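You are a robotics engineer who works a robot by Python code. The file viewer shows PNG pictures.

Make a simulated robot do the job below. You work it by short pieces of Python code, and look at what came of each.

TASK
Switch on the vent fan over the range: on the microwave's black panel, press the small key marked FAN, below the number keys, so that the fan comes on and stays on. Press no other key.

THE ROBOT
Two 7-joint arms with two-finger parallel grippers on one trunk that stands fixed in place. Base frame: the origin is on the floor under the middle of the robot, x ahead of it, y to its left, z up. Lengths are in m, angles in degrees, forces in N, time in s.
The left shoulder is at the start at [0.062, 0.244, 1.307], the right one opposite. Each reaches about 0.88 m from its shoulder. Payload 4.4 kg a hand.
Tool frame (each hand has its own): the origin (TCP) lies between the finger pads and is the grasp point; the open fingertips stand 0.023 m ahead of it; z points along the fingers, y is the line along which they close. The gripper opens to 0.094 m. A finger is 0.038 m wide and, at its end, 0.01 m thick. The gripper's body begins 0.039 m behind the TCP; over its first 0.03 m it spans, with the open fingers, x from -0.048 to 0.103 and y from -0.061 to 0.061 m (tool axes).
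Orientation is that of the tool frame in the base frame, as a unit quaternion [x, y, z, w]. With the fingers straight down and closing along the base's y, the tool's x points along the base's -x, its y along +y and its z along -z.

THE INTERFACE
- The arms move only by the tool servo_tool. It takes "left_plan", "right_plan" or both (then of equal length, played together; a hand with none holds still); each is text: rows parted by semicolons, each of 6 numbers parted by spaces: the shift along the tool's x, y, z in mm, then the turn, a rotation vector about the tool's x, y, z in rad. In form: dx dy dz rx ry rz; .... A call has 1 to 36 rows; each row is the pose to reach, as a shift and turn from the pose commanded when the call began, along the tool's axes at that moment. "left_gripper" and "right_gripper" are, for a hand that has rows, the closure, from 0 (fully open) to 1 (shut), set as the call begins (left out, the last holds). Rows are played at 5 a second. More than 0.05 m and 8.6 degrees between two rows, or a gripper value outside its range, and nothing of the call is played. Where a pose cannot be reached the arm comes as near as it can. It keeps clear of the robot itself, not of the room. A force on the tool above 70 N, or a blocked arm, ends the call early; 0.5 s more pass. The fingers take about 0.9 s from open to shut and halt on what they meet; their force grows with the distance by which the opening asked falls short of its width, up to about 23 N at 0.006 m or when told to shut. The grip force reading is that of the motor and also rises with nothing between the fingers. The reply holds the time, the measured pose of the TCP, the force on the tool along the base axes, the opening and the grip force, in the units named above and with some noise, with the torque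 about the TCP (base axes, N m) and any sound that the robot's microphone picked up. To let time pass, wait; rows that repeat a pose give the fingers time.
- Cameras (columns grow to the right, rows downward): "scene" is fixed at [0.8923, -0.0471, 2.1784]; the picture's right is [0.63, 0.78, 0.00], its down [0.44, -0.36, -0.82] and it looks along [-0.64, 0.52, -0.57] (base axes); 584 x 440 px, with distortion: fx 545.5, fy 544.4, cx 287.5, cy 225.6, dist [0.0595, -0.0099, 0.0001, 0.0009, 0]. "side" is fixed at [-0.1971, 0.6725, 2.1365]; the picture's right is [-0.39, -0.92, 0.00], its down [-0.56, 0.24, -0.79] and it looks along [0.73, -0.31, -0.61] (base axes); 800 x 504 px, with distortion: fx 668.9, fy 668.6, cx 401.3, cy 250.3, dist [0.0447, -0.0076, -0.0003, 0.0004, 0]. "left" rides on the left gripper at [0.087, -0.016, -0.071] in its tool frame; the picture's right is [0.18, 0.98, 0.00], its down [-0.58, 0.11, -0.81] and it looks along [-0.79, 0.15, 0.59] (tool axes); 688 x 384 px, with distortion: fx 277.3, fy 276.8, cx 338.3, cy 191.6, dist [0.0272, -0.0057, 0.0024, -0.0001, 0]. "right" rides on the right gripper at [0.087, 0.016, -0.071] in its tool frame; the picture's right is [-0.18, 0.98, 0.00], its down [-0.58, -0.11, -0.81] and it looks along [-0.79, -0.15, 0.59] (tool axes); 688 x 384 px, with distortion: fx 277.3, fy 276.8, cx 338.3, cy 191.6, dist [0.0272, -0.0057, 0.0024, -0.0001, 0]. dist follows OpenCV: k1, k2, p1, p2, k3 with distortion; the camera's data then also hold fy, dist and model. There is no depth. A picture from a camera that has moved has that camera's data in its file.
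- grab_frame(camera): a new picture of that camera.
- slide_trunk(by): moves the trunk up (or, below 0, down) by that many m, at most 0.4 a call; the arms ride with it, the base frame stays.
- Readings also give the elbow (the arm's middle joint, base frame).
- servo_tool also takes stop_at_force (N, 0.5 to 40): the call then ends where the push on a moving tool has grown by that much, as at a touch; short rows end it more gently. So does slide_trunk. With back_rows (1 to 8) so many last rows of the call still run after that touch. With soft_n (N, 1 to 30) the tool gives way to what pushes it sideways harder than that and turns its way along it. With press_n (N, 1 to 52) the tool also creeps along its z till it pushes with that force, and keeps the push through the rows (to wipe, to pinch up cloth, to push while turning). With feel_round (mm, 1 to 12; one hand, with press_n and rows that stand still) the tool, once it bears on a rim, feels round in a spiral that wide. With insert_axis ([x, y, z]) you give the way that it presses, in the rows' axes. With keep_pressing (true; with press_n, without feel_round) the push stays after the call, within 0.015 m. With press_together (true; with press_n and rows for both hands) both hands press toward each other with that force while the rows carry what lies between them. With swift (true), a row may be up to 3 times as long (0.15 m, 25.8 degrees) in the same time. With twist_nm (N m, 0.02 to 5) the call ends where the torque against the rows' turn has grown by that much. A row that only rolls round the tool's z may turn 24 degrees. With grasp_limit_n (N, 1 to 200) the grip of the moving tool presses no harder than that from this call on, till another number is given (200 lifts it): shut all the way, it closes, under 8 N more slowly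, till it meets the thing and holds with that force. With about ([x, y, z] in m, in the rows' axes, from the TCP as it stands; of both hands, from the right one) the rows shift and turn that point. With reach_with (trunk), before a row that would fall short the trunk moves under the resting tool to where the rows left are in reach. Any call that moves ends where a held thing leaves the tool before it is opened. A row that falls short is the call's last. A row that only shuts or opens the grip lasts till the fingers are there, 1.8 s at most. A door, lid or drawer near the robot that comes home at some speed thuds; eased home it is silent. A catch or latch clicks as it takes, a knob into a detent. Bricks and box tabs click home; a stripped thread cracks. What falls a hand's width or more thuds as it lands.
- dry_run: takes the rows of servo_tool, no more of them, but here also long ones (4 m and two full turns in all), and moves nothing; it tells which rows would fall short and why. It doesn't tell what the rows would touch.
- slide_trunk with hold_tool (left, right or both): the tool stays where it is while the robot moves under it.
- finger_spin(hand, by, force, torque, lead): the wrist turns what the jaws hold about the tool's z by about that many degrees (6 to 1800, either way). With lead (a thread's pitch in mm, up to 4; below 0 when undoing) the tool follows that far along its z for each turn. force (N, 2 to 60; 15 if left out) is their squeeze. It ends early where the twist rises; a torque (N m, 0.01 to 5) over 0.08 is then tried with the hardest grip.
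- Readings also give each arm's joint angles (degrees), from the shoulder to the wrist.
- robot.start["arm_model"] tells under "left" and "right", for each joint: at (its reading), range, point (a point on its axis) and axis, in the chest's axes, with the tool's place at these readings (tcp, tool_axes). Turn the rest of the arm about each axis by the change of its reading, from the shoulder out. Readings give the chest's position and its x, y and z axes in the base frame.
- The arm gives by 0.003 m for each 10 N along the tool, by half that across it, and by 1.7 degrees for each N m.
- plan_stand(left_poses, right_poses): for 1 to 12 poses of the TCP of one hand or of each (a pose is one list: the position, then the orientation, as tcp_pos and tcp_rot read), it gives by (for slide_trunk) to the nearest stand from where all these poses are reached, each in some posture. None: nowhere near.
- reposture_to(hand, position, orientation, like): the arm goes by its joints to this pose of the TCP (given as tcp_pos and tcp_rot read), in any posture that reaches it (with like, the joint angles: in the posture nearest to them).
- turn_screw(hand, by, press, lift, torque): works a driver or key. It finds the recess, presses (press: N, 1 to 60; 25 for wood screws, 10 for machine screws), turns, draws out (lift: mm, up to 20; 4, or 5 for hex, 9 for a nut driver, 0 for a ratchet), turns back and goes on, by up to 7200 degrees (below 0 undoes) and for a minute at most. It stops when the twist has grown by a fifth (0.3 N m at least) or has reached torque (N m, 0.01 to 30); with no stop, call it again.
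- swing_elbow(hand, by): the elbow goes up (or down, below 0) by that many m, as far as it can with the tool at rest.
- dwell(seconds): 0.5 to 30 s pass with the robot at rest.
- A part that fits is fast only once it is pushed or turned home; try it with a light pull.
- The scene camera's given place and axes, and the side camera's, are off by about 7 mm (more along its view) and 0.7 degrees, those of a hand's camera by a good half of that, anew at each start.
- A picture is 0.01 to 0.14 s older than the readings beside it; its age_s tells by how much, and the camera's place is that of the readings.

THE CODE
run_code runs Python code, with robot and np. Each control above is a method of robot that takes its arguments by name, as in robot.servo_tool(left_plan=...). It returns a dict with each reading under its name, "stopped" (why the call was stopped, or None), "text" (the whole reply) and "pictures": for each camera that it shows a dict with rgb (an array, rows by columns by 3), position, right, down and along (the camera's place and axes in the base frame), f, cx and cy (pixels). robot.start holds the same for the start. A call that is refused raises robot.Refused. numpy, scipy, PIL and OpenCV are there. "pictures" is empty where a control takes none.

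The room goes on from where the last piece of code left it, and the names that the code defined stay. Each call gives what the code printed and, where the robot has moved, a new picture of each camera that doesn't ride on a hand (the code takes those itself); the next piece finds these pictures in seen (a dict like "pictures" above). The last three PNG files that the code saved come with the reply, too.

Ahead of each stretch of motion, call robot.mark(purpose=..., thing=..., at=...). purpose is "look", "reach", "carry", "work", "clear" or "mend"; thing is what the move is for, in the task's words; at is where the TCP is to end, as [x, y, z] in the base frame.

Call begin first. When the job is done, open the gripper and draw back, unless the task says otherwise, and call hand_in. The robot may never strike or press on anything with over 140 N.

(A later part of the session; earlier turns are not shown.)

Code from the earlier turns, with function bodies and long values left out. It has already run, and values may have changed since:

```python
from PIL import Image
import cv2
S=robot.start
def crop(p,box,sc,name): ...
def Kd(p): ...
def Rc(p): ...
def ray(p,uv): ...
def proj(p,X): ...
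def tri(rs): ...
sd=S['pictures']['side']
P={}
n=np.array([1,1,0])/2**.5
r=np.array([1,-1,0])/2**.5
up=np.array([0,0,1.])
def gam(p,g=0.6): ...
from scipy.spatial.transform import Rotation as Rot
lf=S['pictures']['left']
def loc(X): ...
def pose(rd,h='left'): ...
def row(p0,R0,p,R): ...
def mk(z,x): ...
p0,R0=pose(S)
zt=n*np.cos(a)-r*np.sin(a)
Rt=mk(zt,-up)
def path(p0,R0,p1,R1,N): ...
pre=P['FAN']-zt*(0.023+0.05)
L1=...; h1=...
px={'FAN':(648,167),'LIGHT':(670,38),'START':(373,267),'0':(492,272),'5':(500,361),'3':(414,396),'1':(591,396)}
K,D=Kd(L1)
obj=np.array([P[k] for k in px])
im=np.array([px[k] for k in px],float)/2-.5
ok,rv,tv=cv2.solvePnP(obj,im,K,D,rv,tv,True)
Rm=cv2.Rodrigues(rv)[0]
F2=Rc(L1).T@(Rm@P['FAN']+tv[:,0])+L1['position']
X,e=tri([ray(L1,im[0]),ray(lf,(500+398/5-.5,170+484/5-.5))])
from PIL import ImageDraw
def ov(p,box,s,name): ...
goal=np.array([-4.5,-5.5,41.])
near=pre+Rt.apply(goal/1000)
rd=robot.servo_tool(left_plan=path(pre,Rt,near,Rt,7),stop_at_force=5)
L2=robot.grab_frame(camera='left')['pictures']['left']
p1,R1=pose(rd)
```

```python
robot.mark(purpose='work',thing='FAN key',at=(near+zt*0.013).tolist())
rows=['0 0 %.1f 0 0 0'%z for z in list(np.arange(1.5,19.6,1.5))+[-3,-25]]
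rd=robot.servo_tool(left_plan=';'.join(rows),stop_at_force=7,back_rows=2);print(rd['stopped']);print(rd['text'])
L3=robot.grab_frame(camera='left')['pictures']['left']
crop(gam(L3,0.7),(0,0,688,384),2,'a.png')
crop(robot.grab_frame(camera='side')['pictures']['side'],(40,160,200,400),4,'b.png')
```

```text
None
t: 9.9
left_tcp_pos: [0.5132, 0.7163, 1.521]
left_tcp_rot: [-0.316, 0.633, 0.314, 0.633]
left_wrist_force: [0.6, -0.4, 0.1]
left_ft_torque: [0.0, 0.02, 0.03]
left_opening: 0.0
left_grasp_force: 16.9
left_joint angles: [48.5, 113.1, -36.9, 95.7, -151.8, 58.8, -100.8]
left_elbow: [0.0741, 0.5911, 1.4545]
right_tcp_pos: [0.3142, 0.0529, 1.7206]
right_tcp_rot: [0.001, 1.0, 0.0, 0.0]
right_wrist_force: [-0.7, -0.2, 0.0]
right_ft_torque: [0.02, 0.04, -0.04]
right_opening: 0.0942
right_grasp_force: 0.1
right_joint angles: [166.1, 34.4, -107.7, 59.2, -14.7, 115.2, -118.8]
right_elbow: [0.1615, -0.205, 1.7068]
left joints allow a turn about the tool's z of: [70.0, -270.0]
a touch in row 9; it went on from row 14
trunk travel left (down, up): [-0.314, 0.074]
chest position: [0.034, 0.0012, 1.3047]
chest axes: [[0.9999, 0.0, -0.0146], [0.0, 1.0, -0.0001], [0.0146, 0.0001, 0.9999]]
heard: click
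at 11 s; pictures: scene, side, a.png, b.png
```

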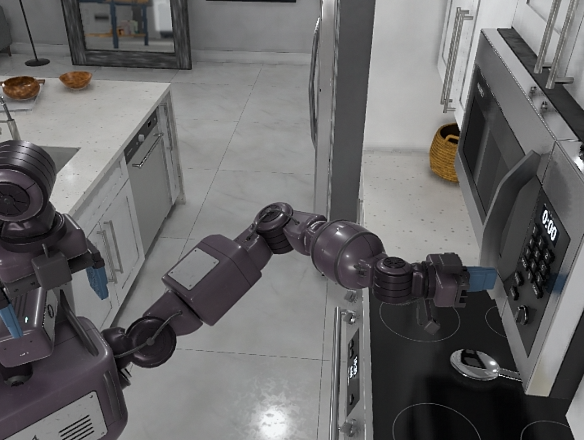

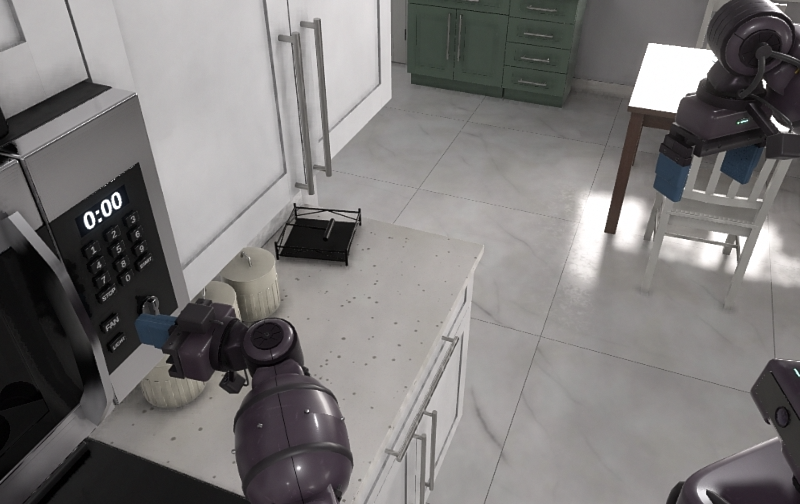

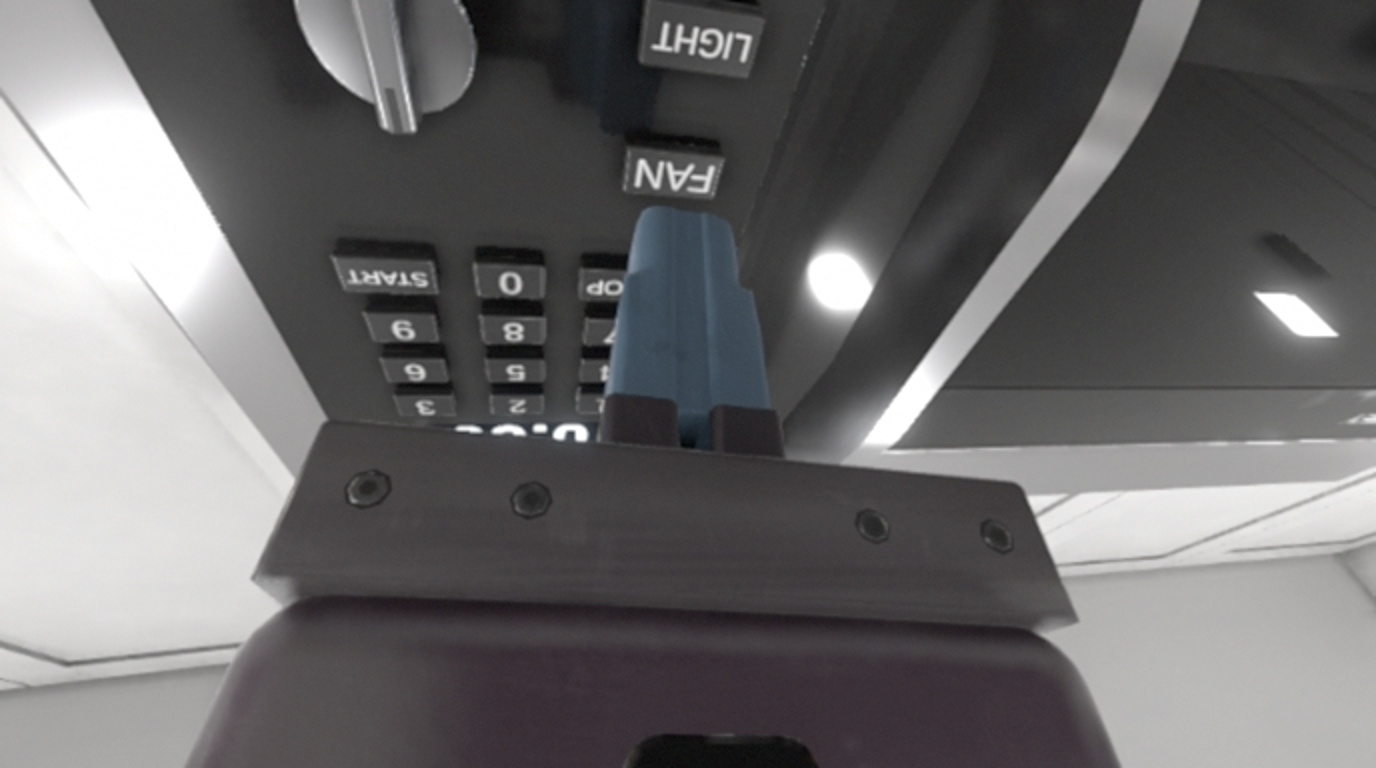

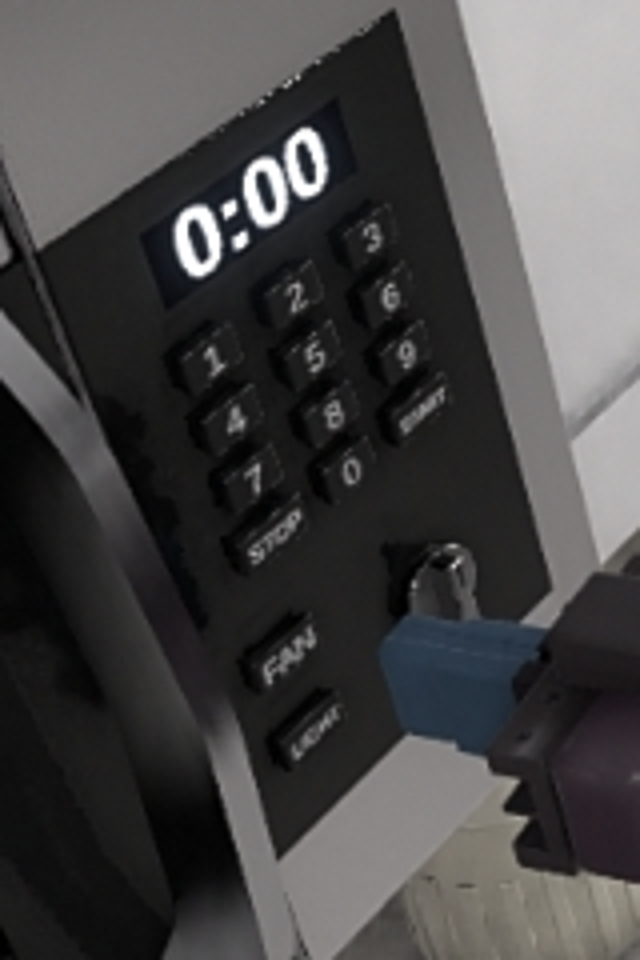

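```python
d=robot.dwell(seconds=1.5);print(d['text'])
print(Rt.inv().apply(np.array(d['left_tcp_pos'])-near))
for c,nm in (('side','a.png'),('scene','b.png')):
    A=robot.grab_frame(camera=c)['pictures'][c]['rgb'].astype(float);B=S['pictures'][c]['rgb'].astype(float)
    Image.fromarray(np.clip(128+3*(A-B),0,255).astype(np.uint8)).save(nm)
```

```text
t: 14.3
left_tcp_pos: [0.5123, 0.718, 1.5216]
left_tcp_rot: [-0.315, 0.633, 0.314, 0.634]
left_wrist_force: [-0.3, -0.1, 0.9]
left_mean force: [0.05, -0.14, 0.11]
left_ft_torque: [-0.01, 0.0, 0.0]
left_opening: 0.0
left_grasp_force: 17.1
left_joint angles: [48.5, 113.2, -37.0, 95.7, -151.7, 58.7, -100.7]
left_elbow: [0.0741, 0.5911, 1.4545]
right_tcp_pos: [0.314, 0.0528, 1.7207]
right_tcp_rot: [0.001, 1.0, 0.0, 0.0]
right_wrist_force: [0.0, -1.5, -0.7]
right_mean force: [0.16, 0.15, -0.31]
right_ft_torque: [-0.01, 0.0, 0.05]
right_opening: 0.0942
right_grasp_force: 0.2
right_joint angles: [166.1, 34.4, -107.7, 59.1, -14.7, 115.2, -118.8]
right_elbow: [0.1615, -0.205, 1.7068]
trunk travel left (down, up): [-0.314, 0.074]
chest position: [0.0339, 0.0011, 1.3047]
chest axes: [[0.9999, 0.0, -0.0144], [0.0, 1.0, 0.0], [0.0144, 0.0, 0.9999]]
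[ 0.00122599 -0.00058353 -0.03579471]
at 15 s; pictures: scene, side, a.png, b.png
```

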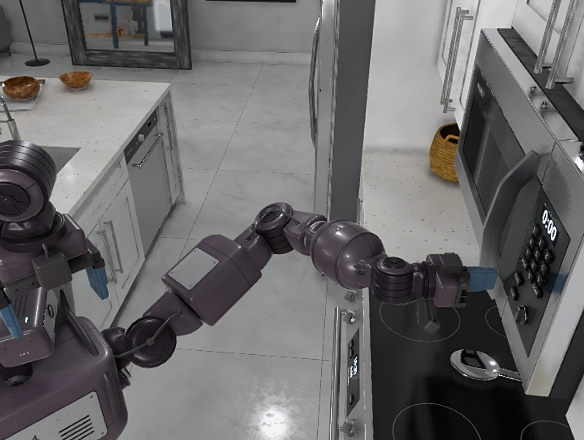

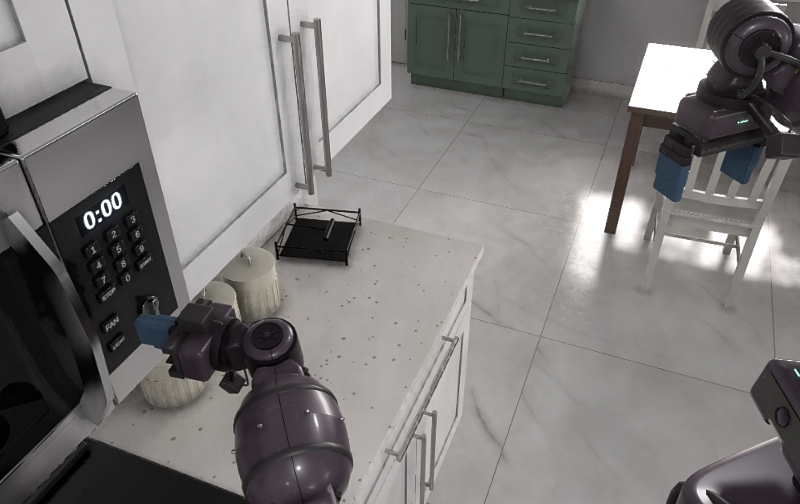

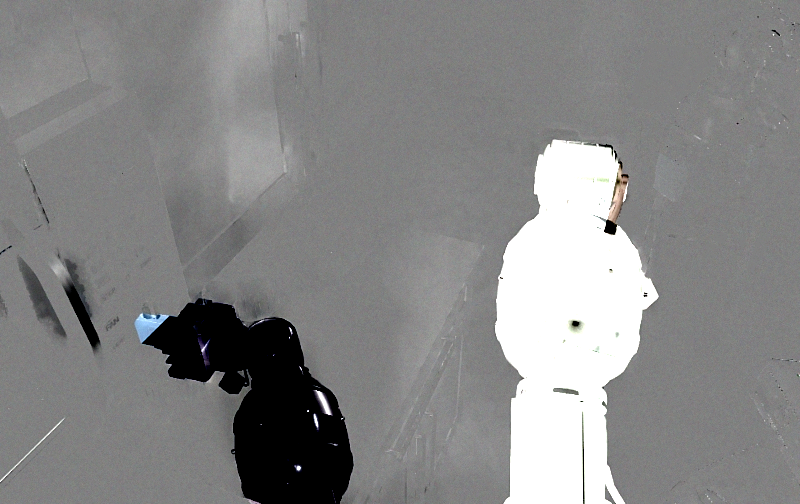

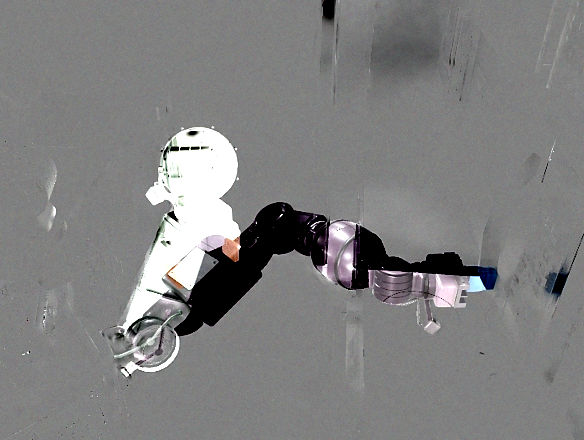

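```python
L4=robot.grab_frame(camera='left')['pictures']['left']
def rect(p,dn=0):
    us=np.arange(-35,100,0.2)/1000;vs=np.arange(70,-50,-0.2)/1000
    U,V=np.meshgrid(us,vs);X=F2+U.reshape(-1,1)*r+V.reshape(-1,1)*up+dn*n
    uv=proj(p,X).reshape(*U.shape,2).astype(np.float32)
    return cv2.remap(gam(p,.7)['rgb'],uv[...,0],uv[...,1],cv2.INTER_CUBIC)
Image.fromarray(np.hstack([rect(L1),rect(L4)])).save('a.png')
sn=robot.grab_frame(camera='side')['pictures']['side']
Image.fromarray(np.hstack([gam(q,.7)['rgb'][180:360,70:150] for q in (sd,sn)])).resize((960,1080),Image.BICUBIC).save('b.png')
```

```text
at 18 s; pictures: a.png, b.png
```

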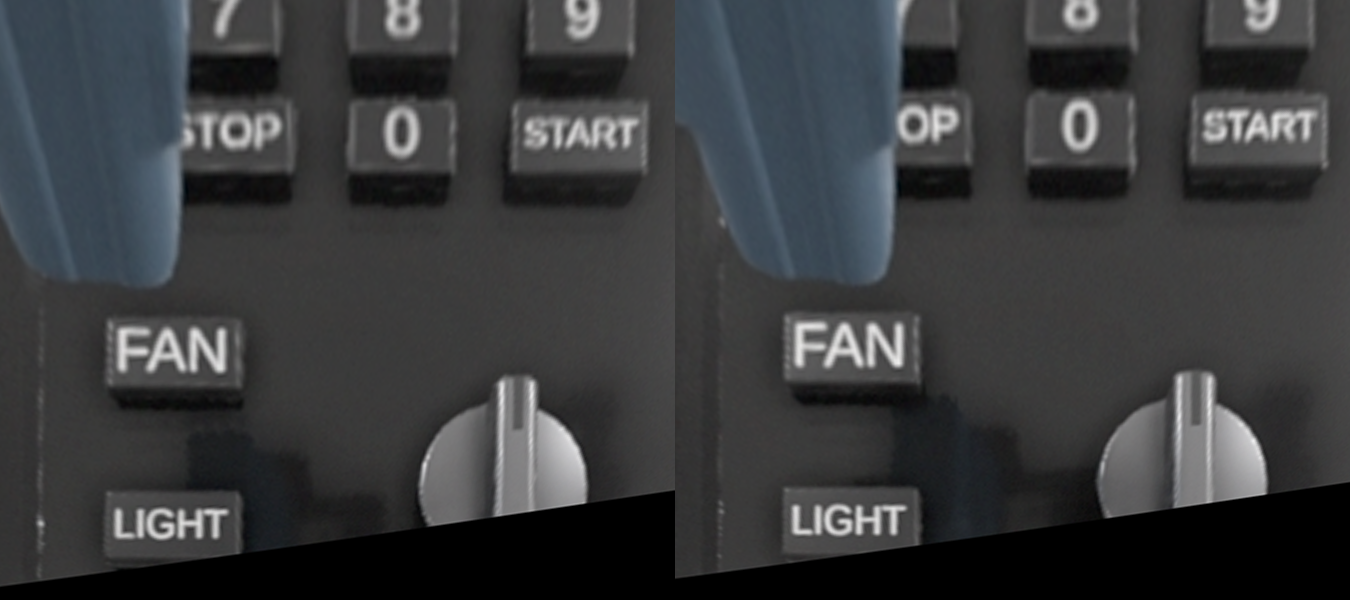

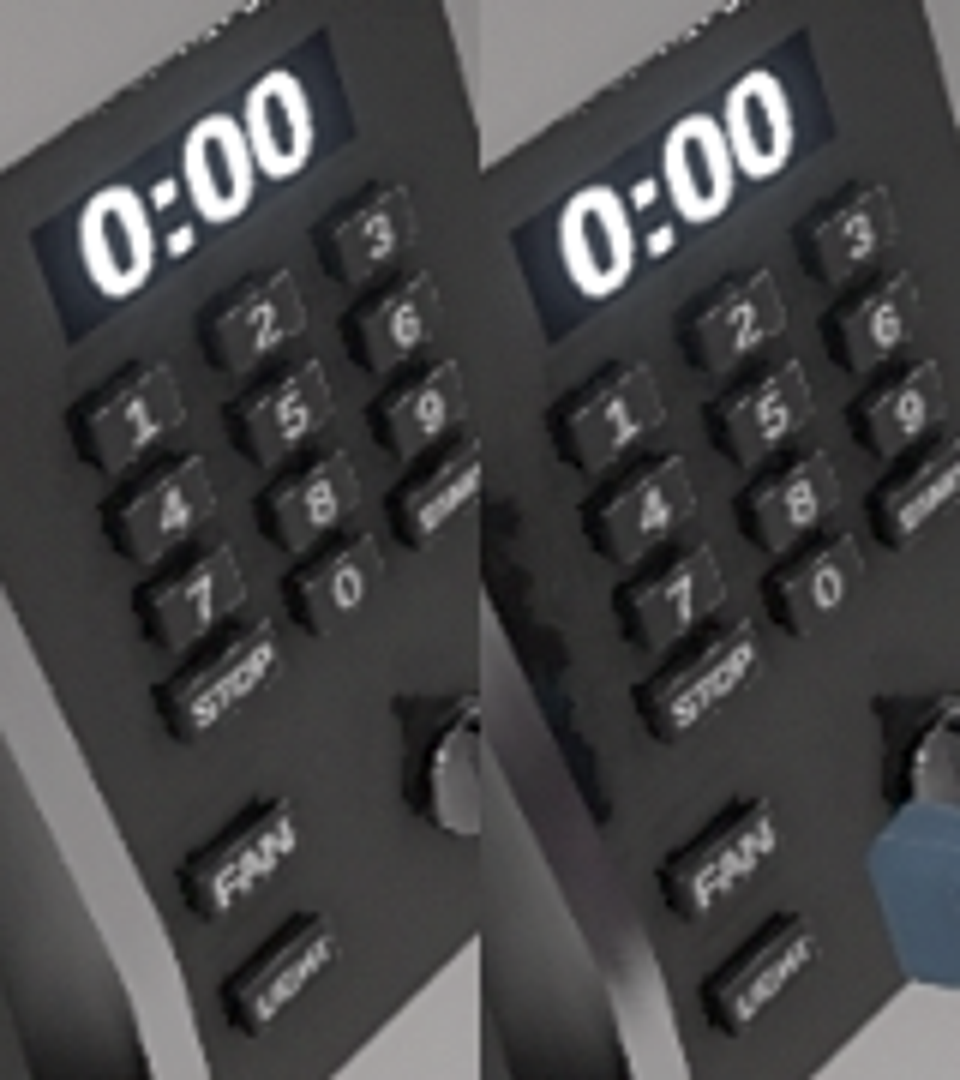

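```python
pc=np.array(d['left_tcp_pos']);end=pc-zt*0.13
pl=path(pc,Rt,end,Rt,8)
t=robot.dry_run(left_plan=pl)['text'];print(t)
if 'every row is in reach' in t:
    robot.mark(purpose='clear',thing='FAN key',at=end.tolist())
    rd=robot.servo_tool(left_plan=pl,left_gripper=0.0);print(rd['text'])
    crop(gam(robot.grab_frame(camera='left')['pictures']['left'],0.7),(0,0,688,384),2,'a.png')
```

```text
every row is in reach
t: 22.4
left_tcp_pos: [0.4352, 0.6136, 1.5214]
left_tcp_rot: [-0.316, 0.634, 0.314, 0.632]
left_wrist_force: [-0.7, -0.3, 1.0]
left_ft_torque: [0.02, -0.02, 0.0]
left_opening: 0.094
left_grasp_force: 0.0
left_joint angles: [51.2, 128.3, -39.4, 119.9, -145.4, 69.1, -89.5]
left_elbow: [0.0011, 0.555, 1.5074]
right_tcp_pos: [0.314, 0.0532, 1.7206]
right_tcp_rot: [0.001, 1.0, 0.0, 0.0]
right_wrist_force: [0.1, 0.4, -0.4]
right_ft_torque: [0.02, -0.02, -0.04]
right_opening: 0.0942
right_grasp_force: 0.1
right_joint angles: [166.0, 34.5, -107.7, 59.4, -14.7, 115.0, -118.7]
right_elbow: [0.1614, -0.204, 1.7079]
left joints allow a turn about the tool's z of: [100.0, -270.0]
trunk travel left (down, up): [-0.314, 0.074]
chest position: [0.0329, -0.0005, 1.3054]
chest axes: [[0.9999, 0.0, -0.0139], [0.0, 1.0, -0.0002], [0.0139, 0.0002, 0.9999]]
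at 23 s; pictures: scene, side, a.png
```

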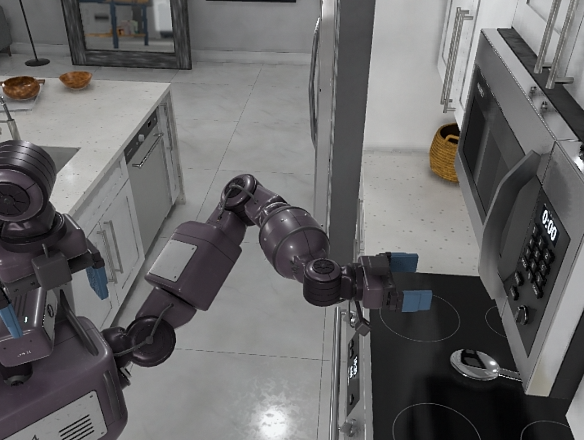

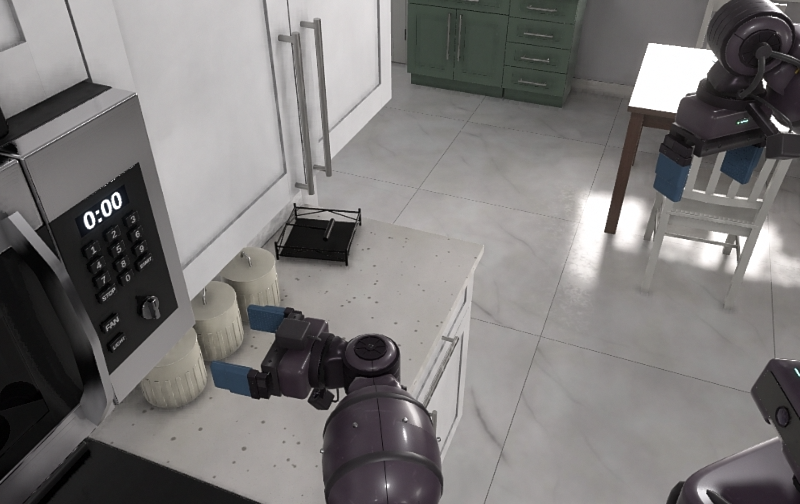

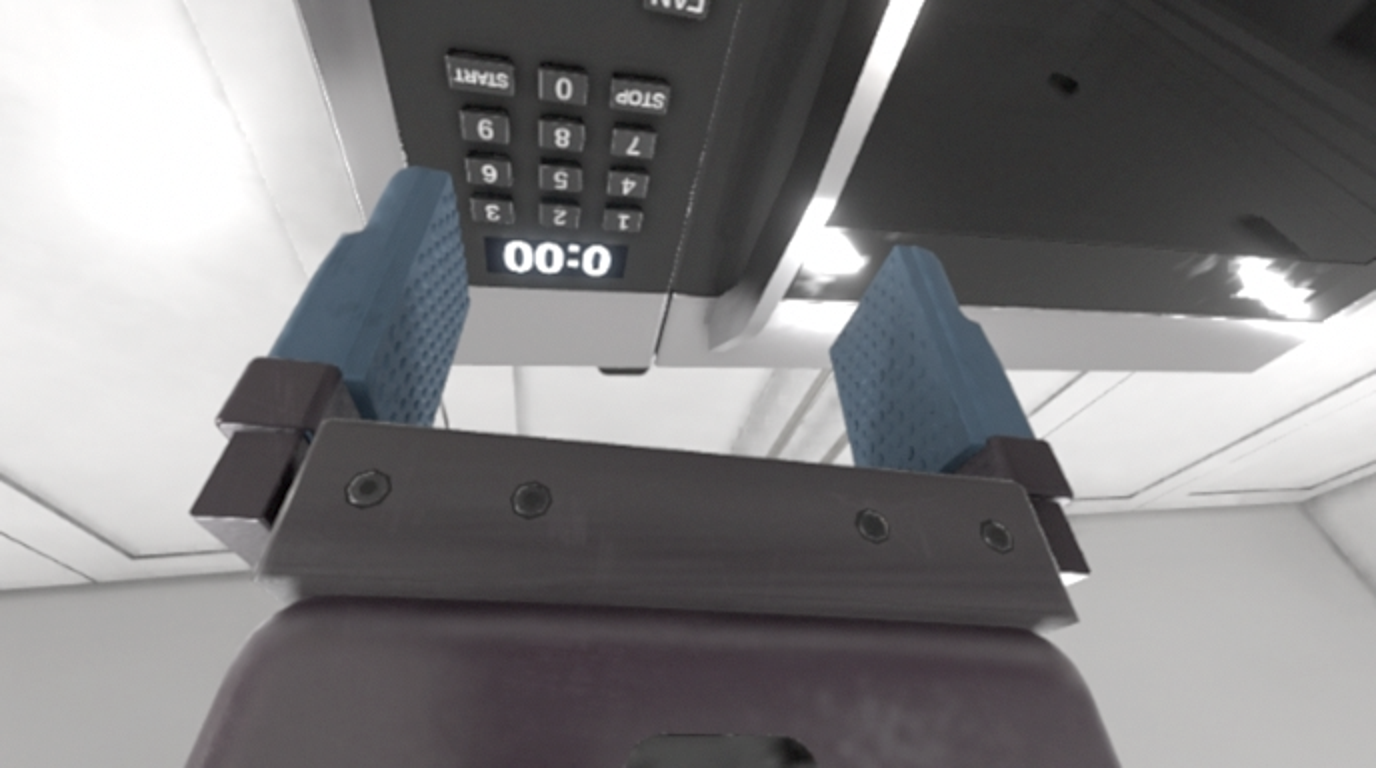

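Request:
hand_in()

```text
Handed in.
```

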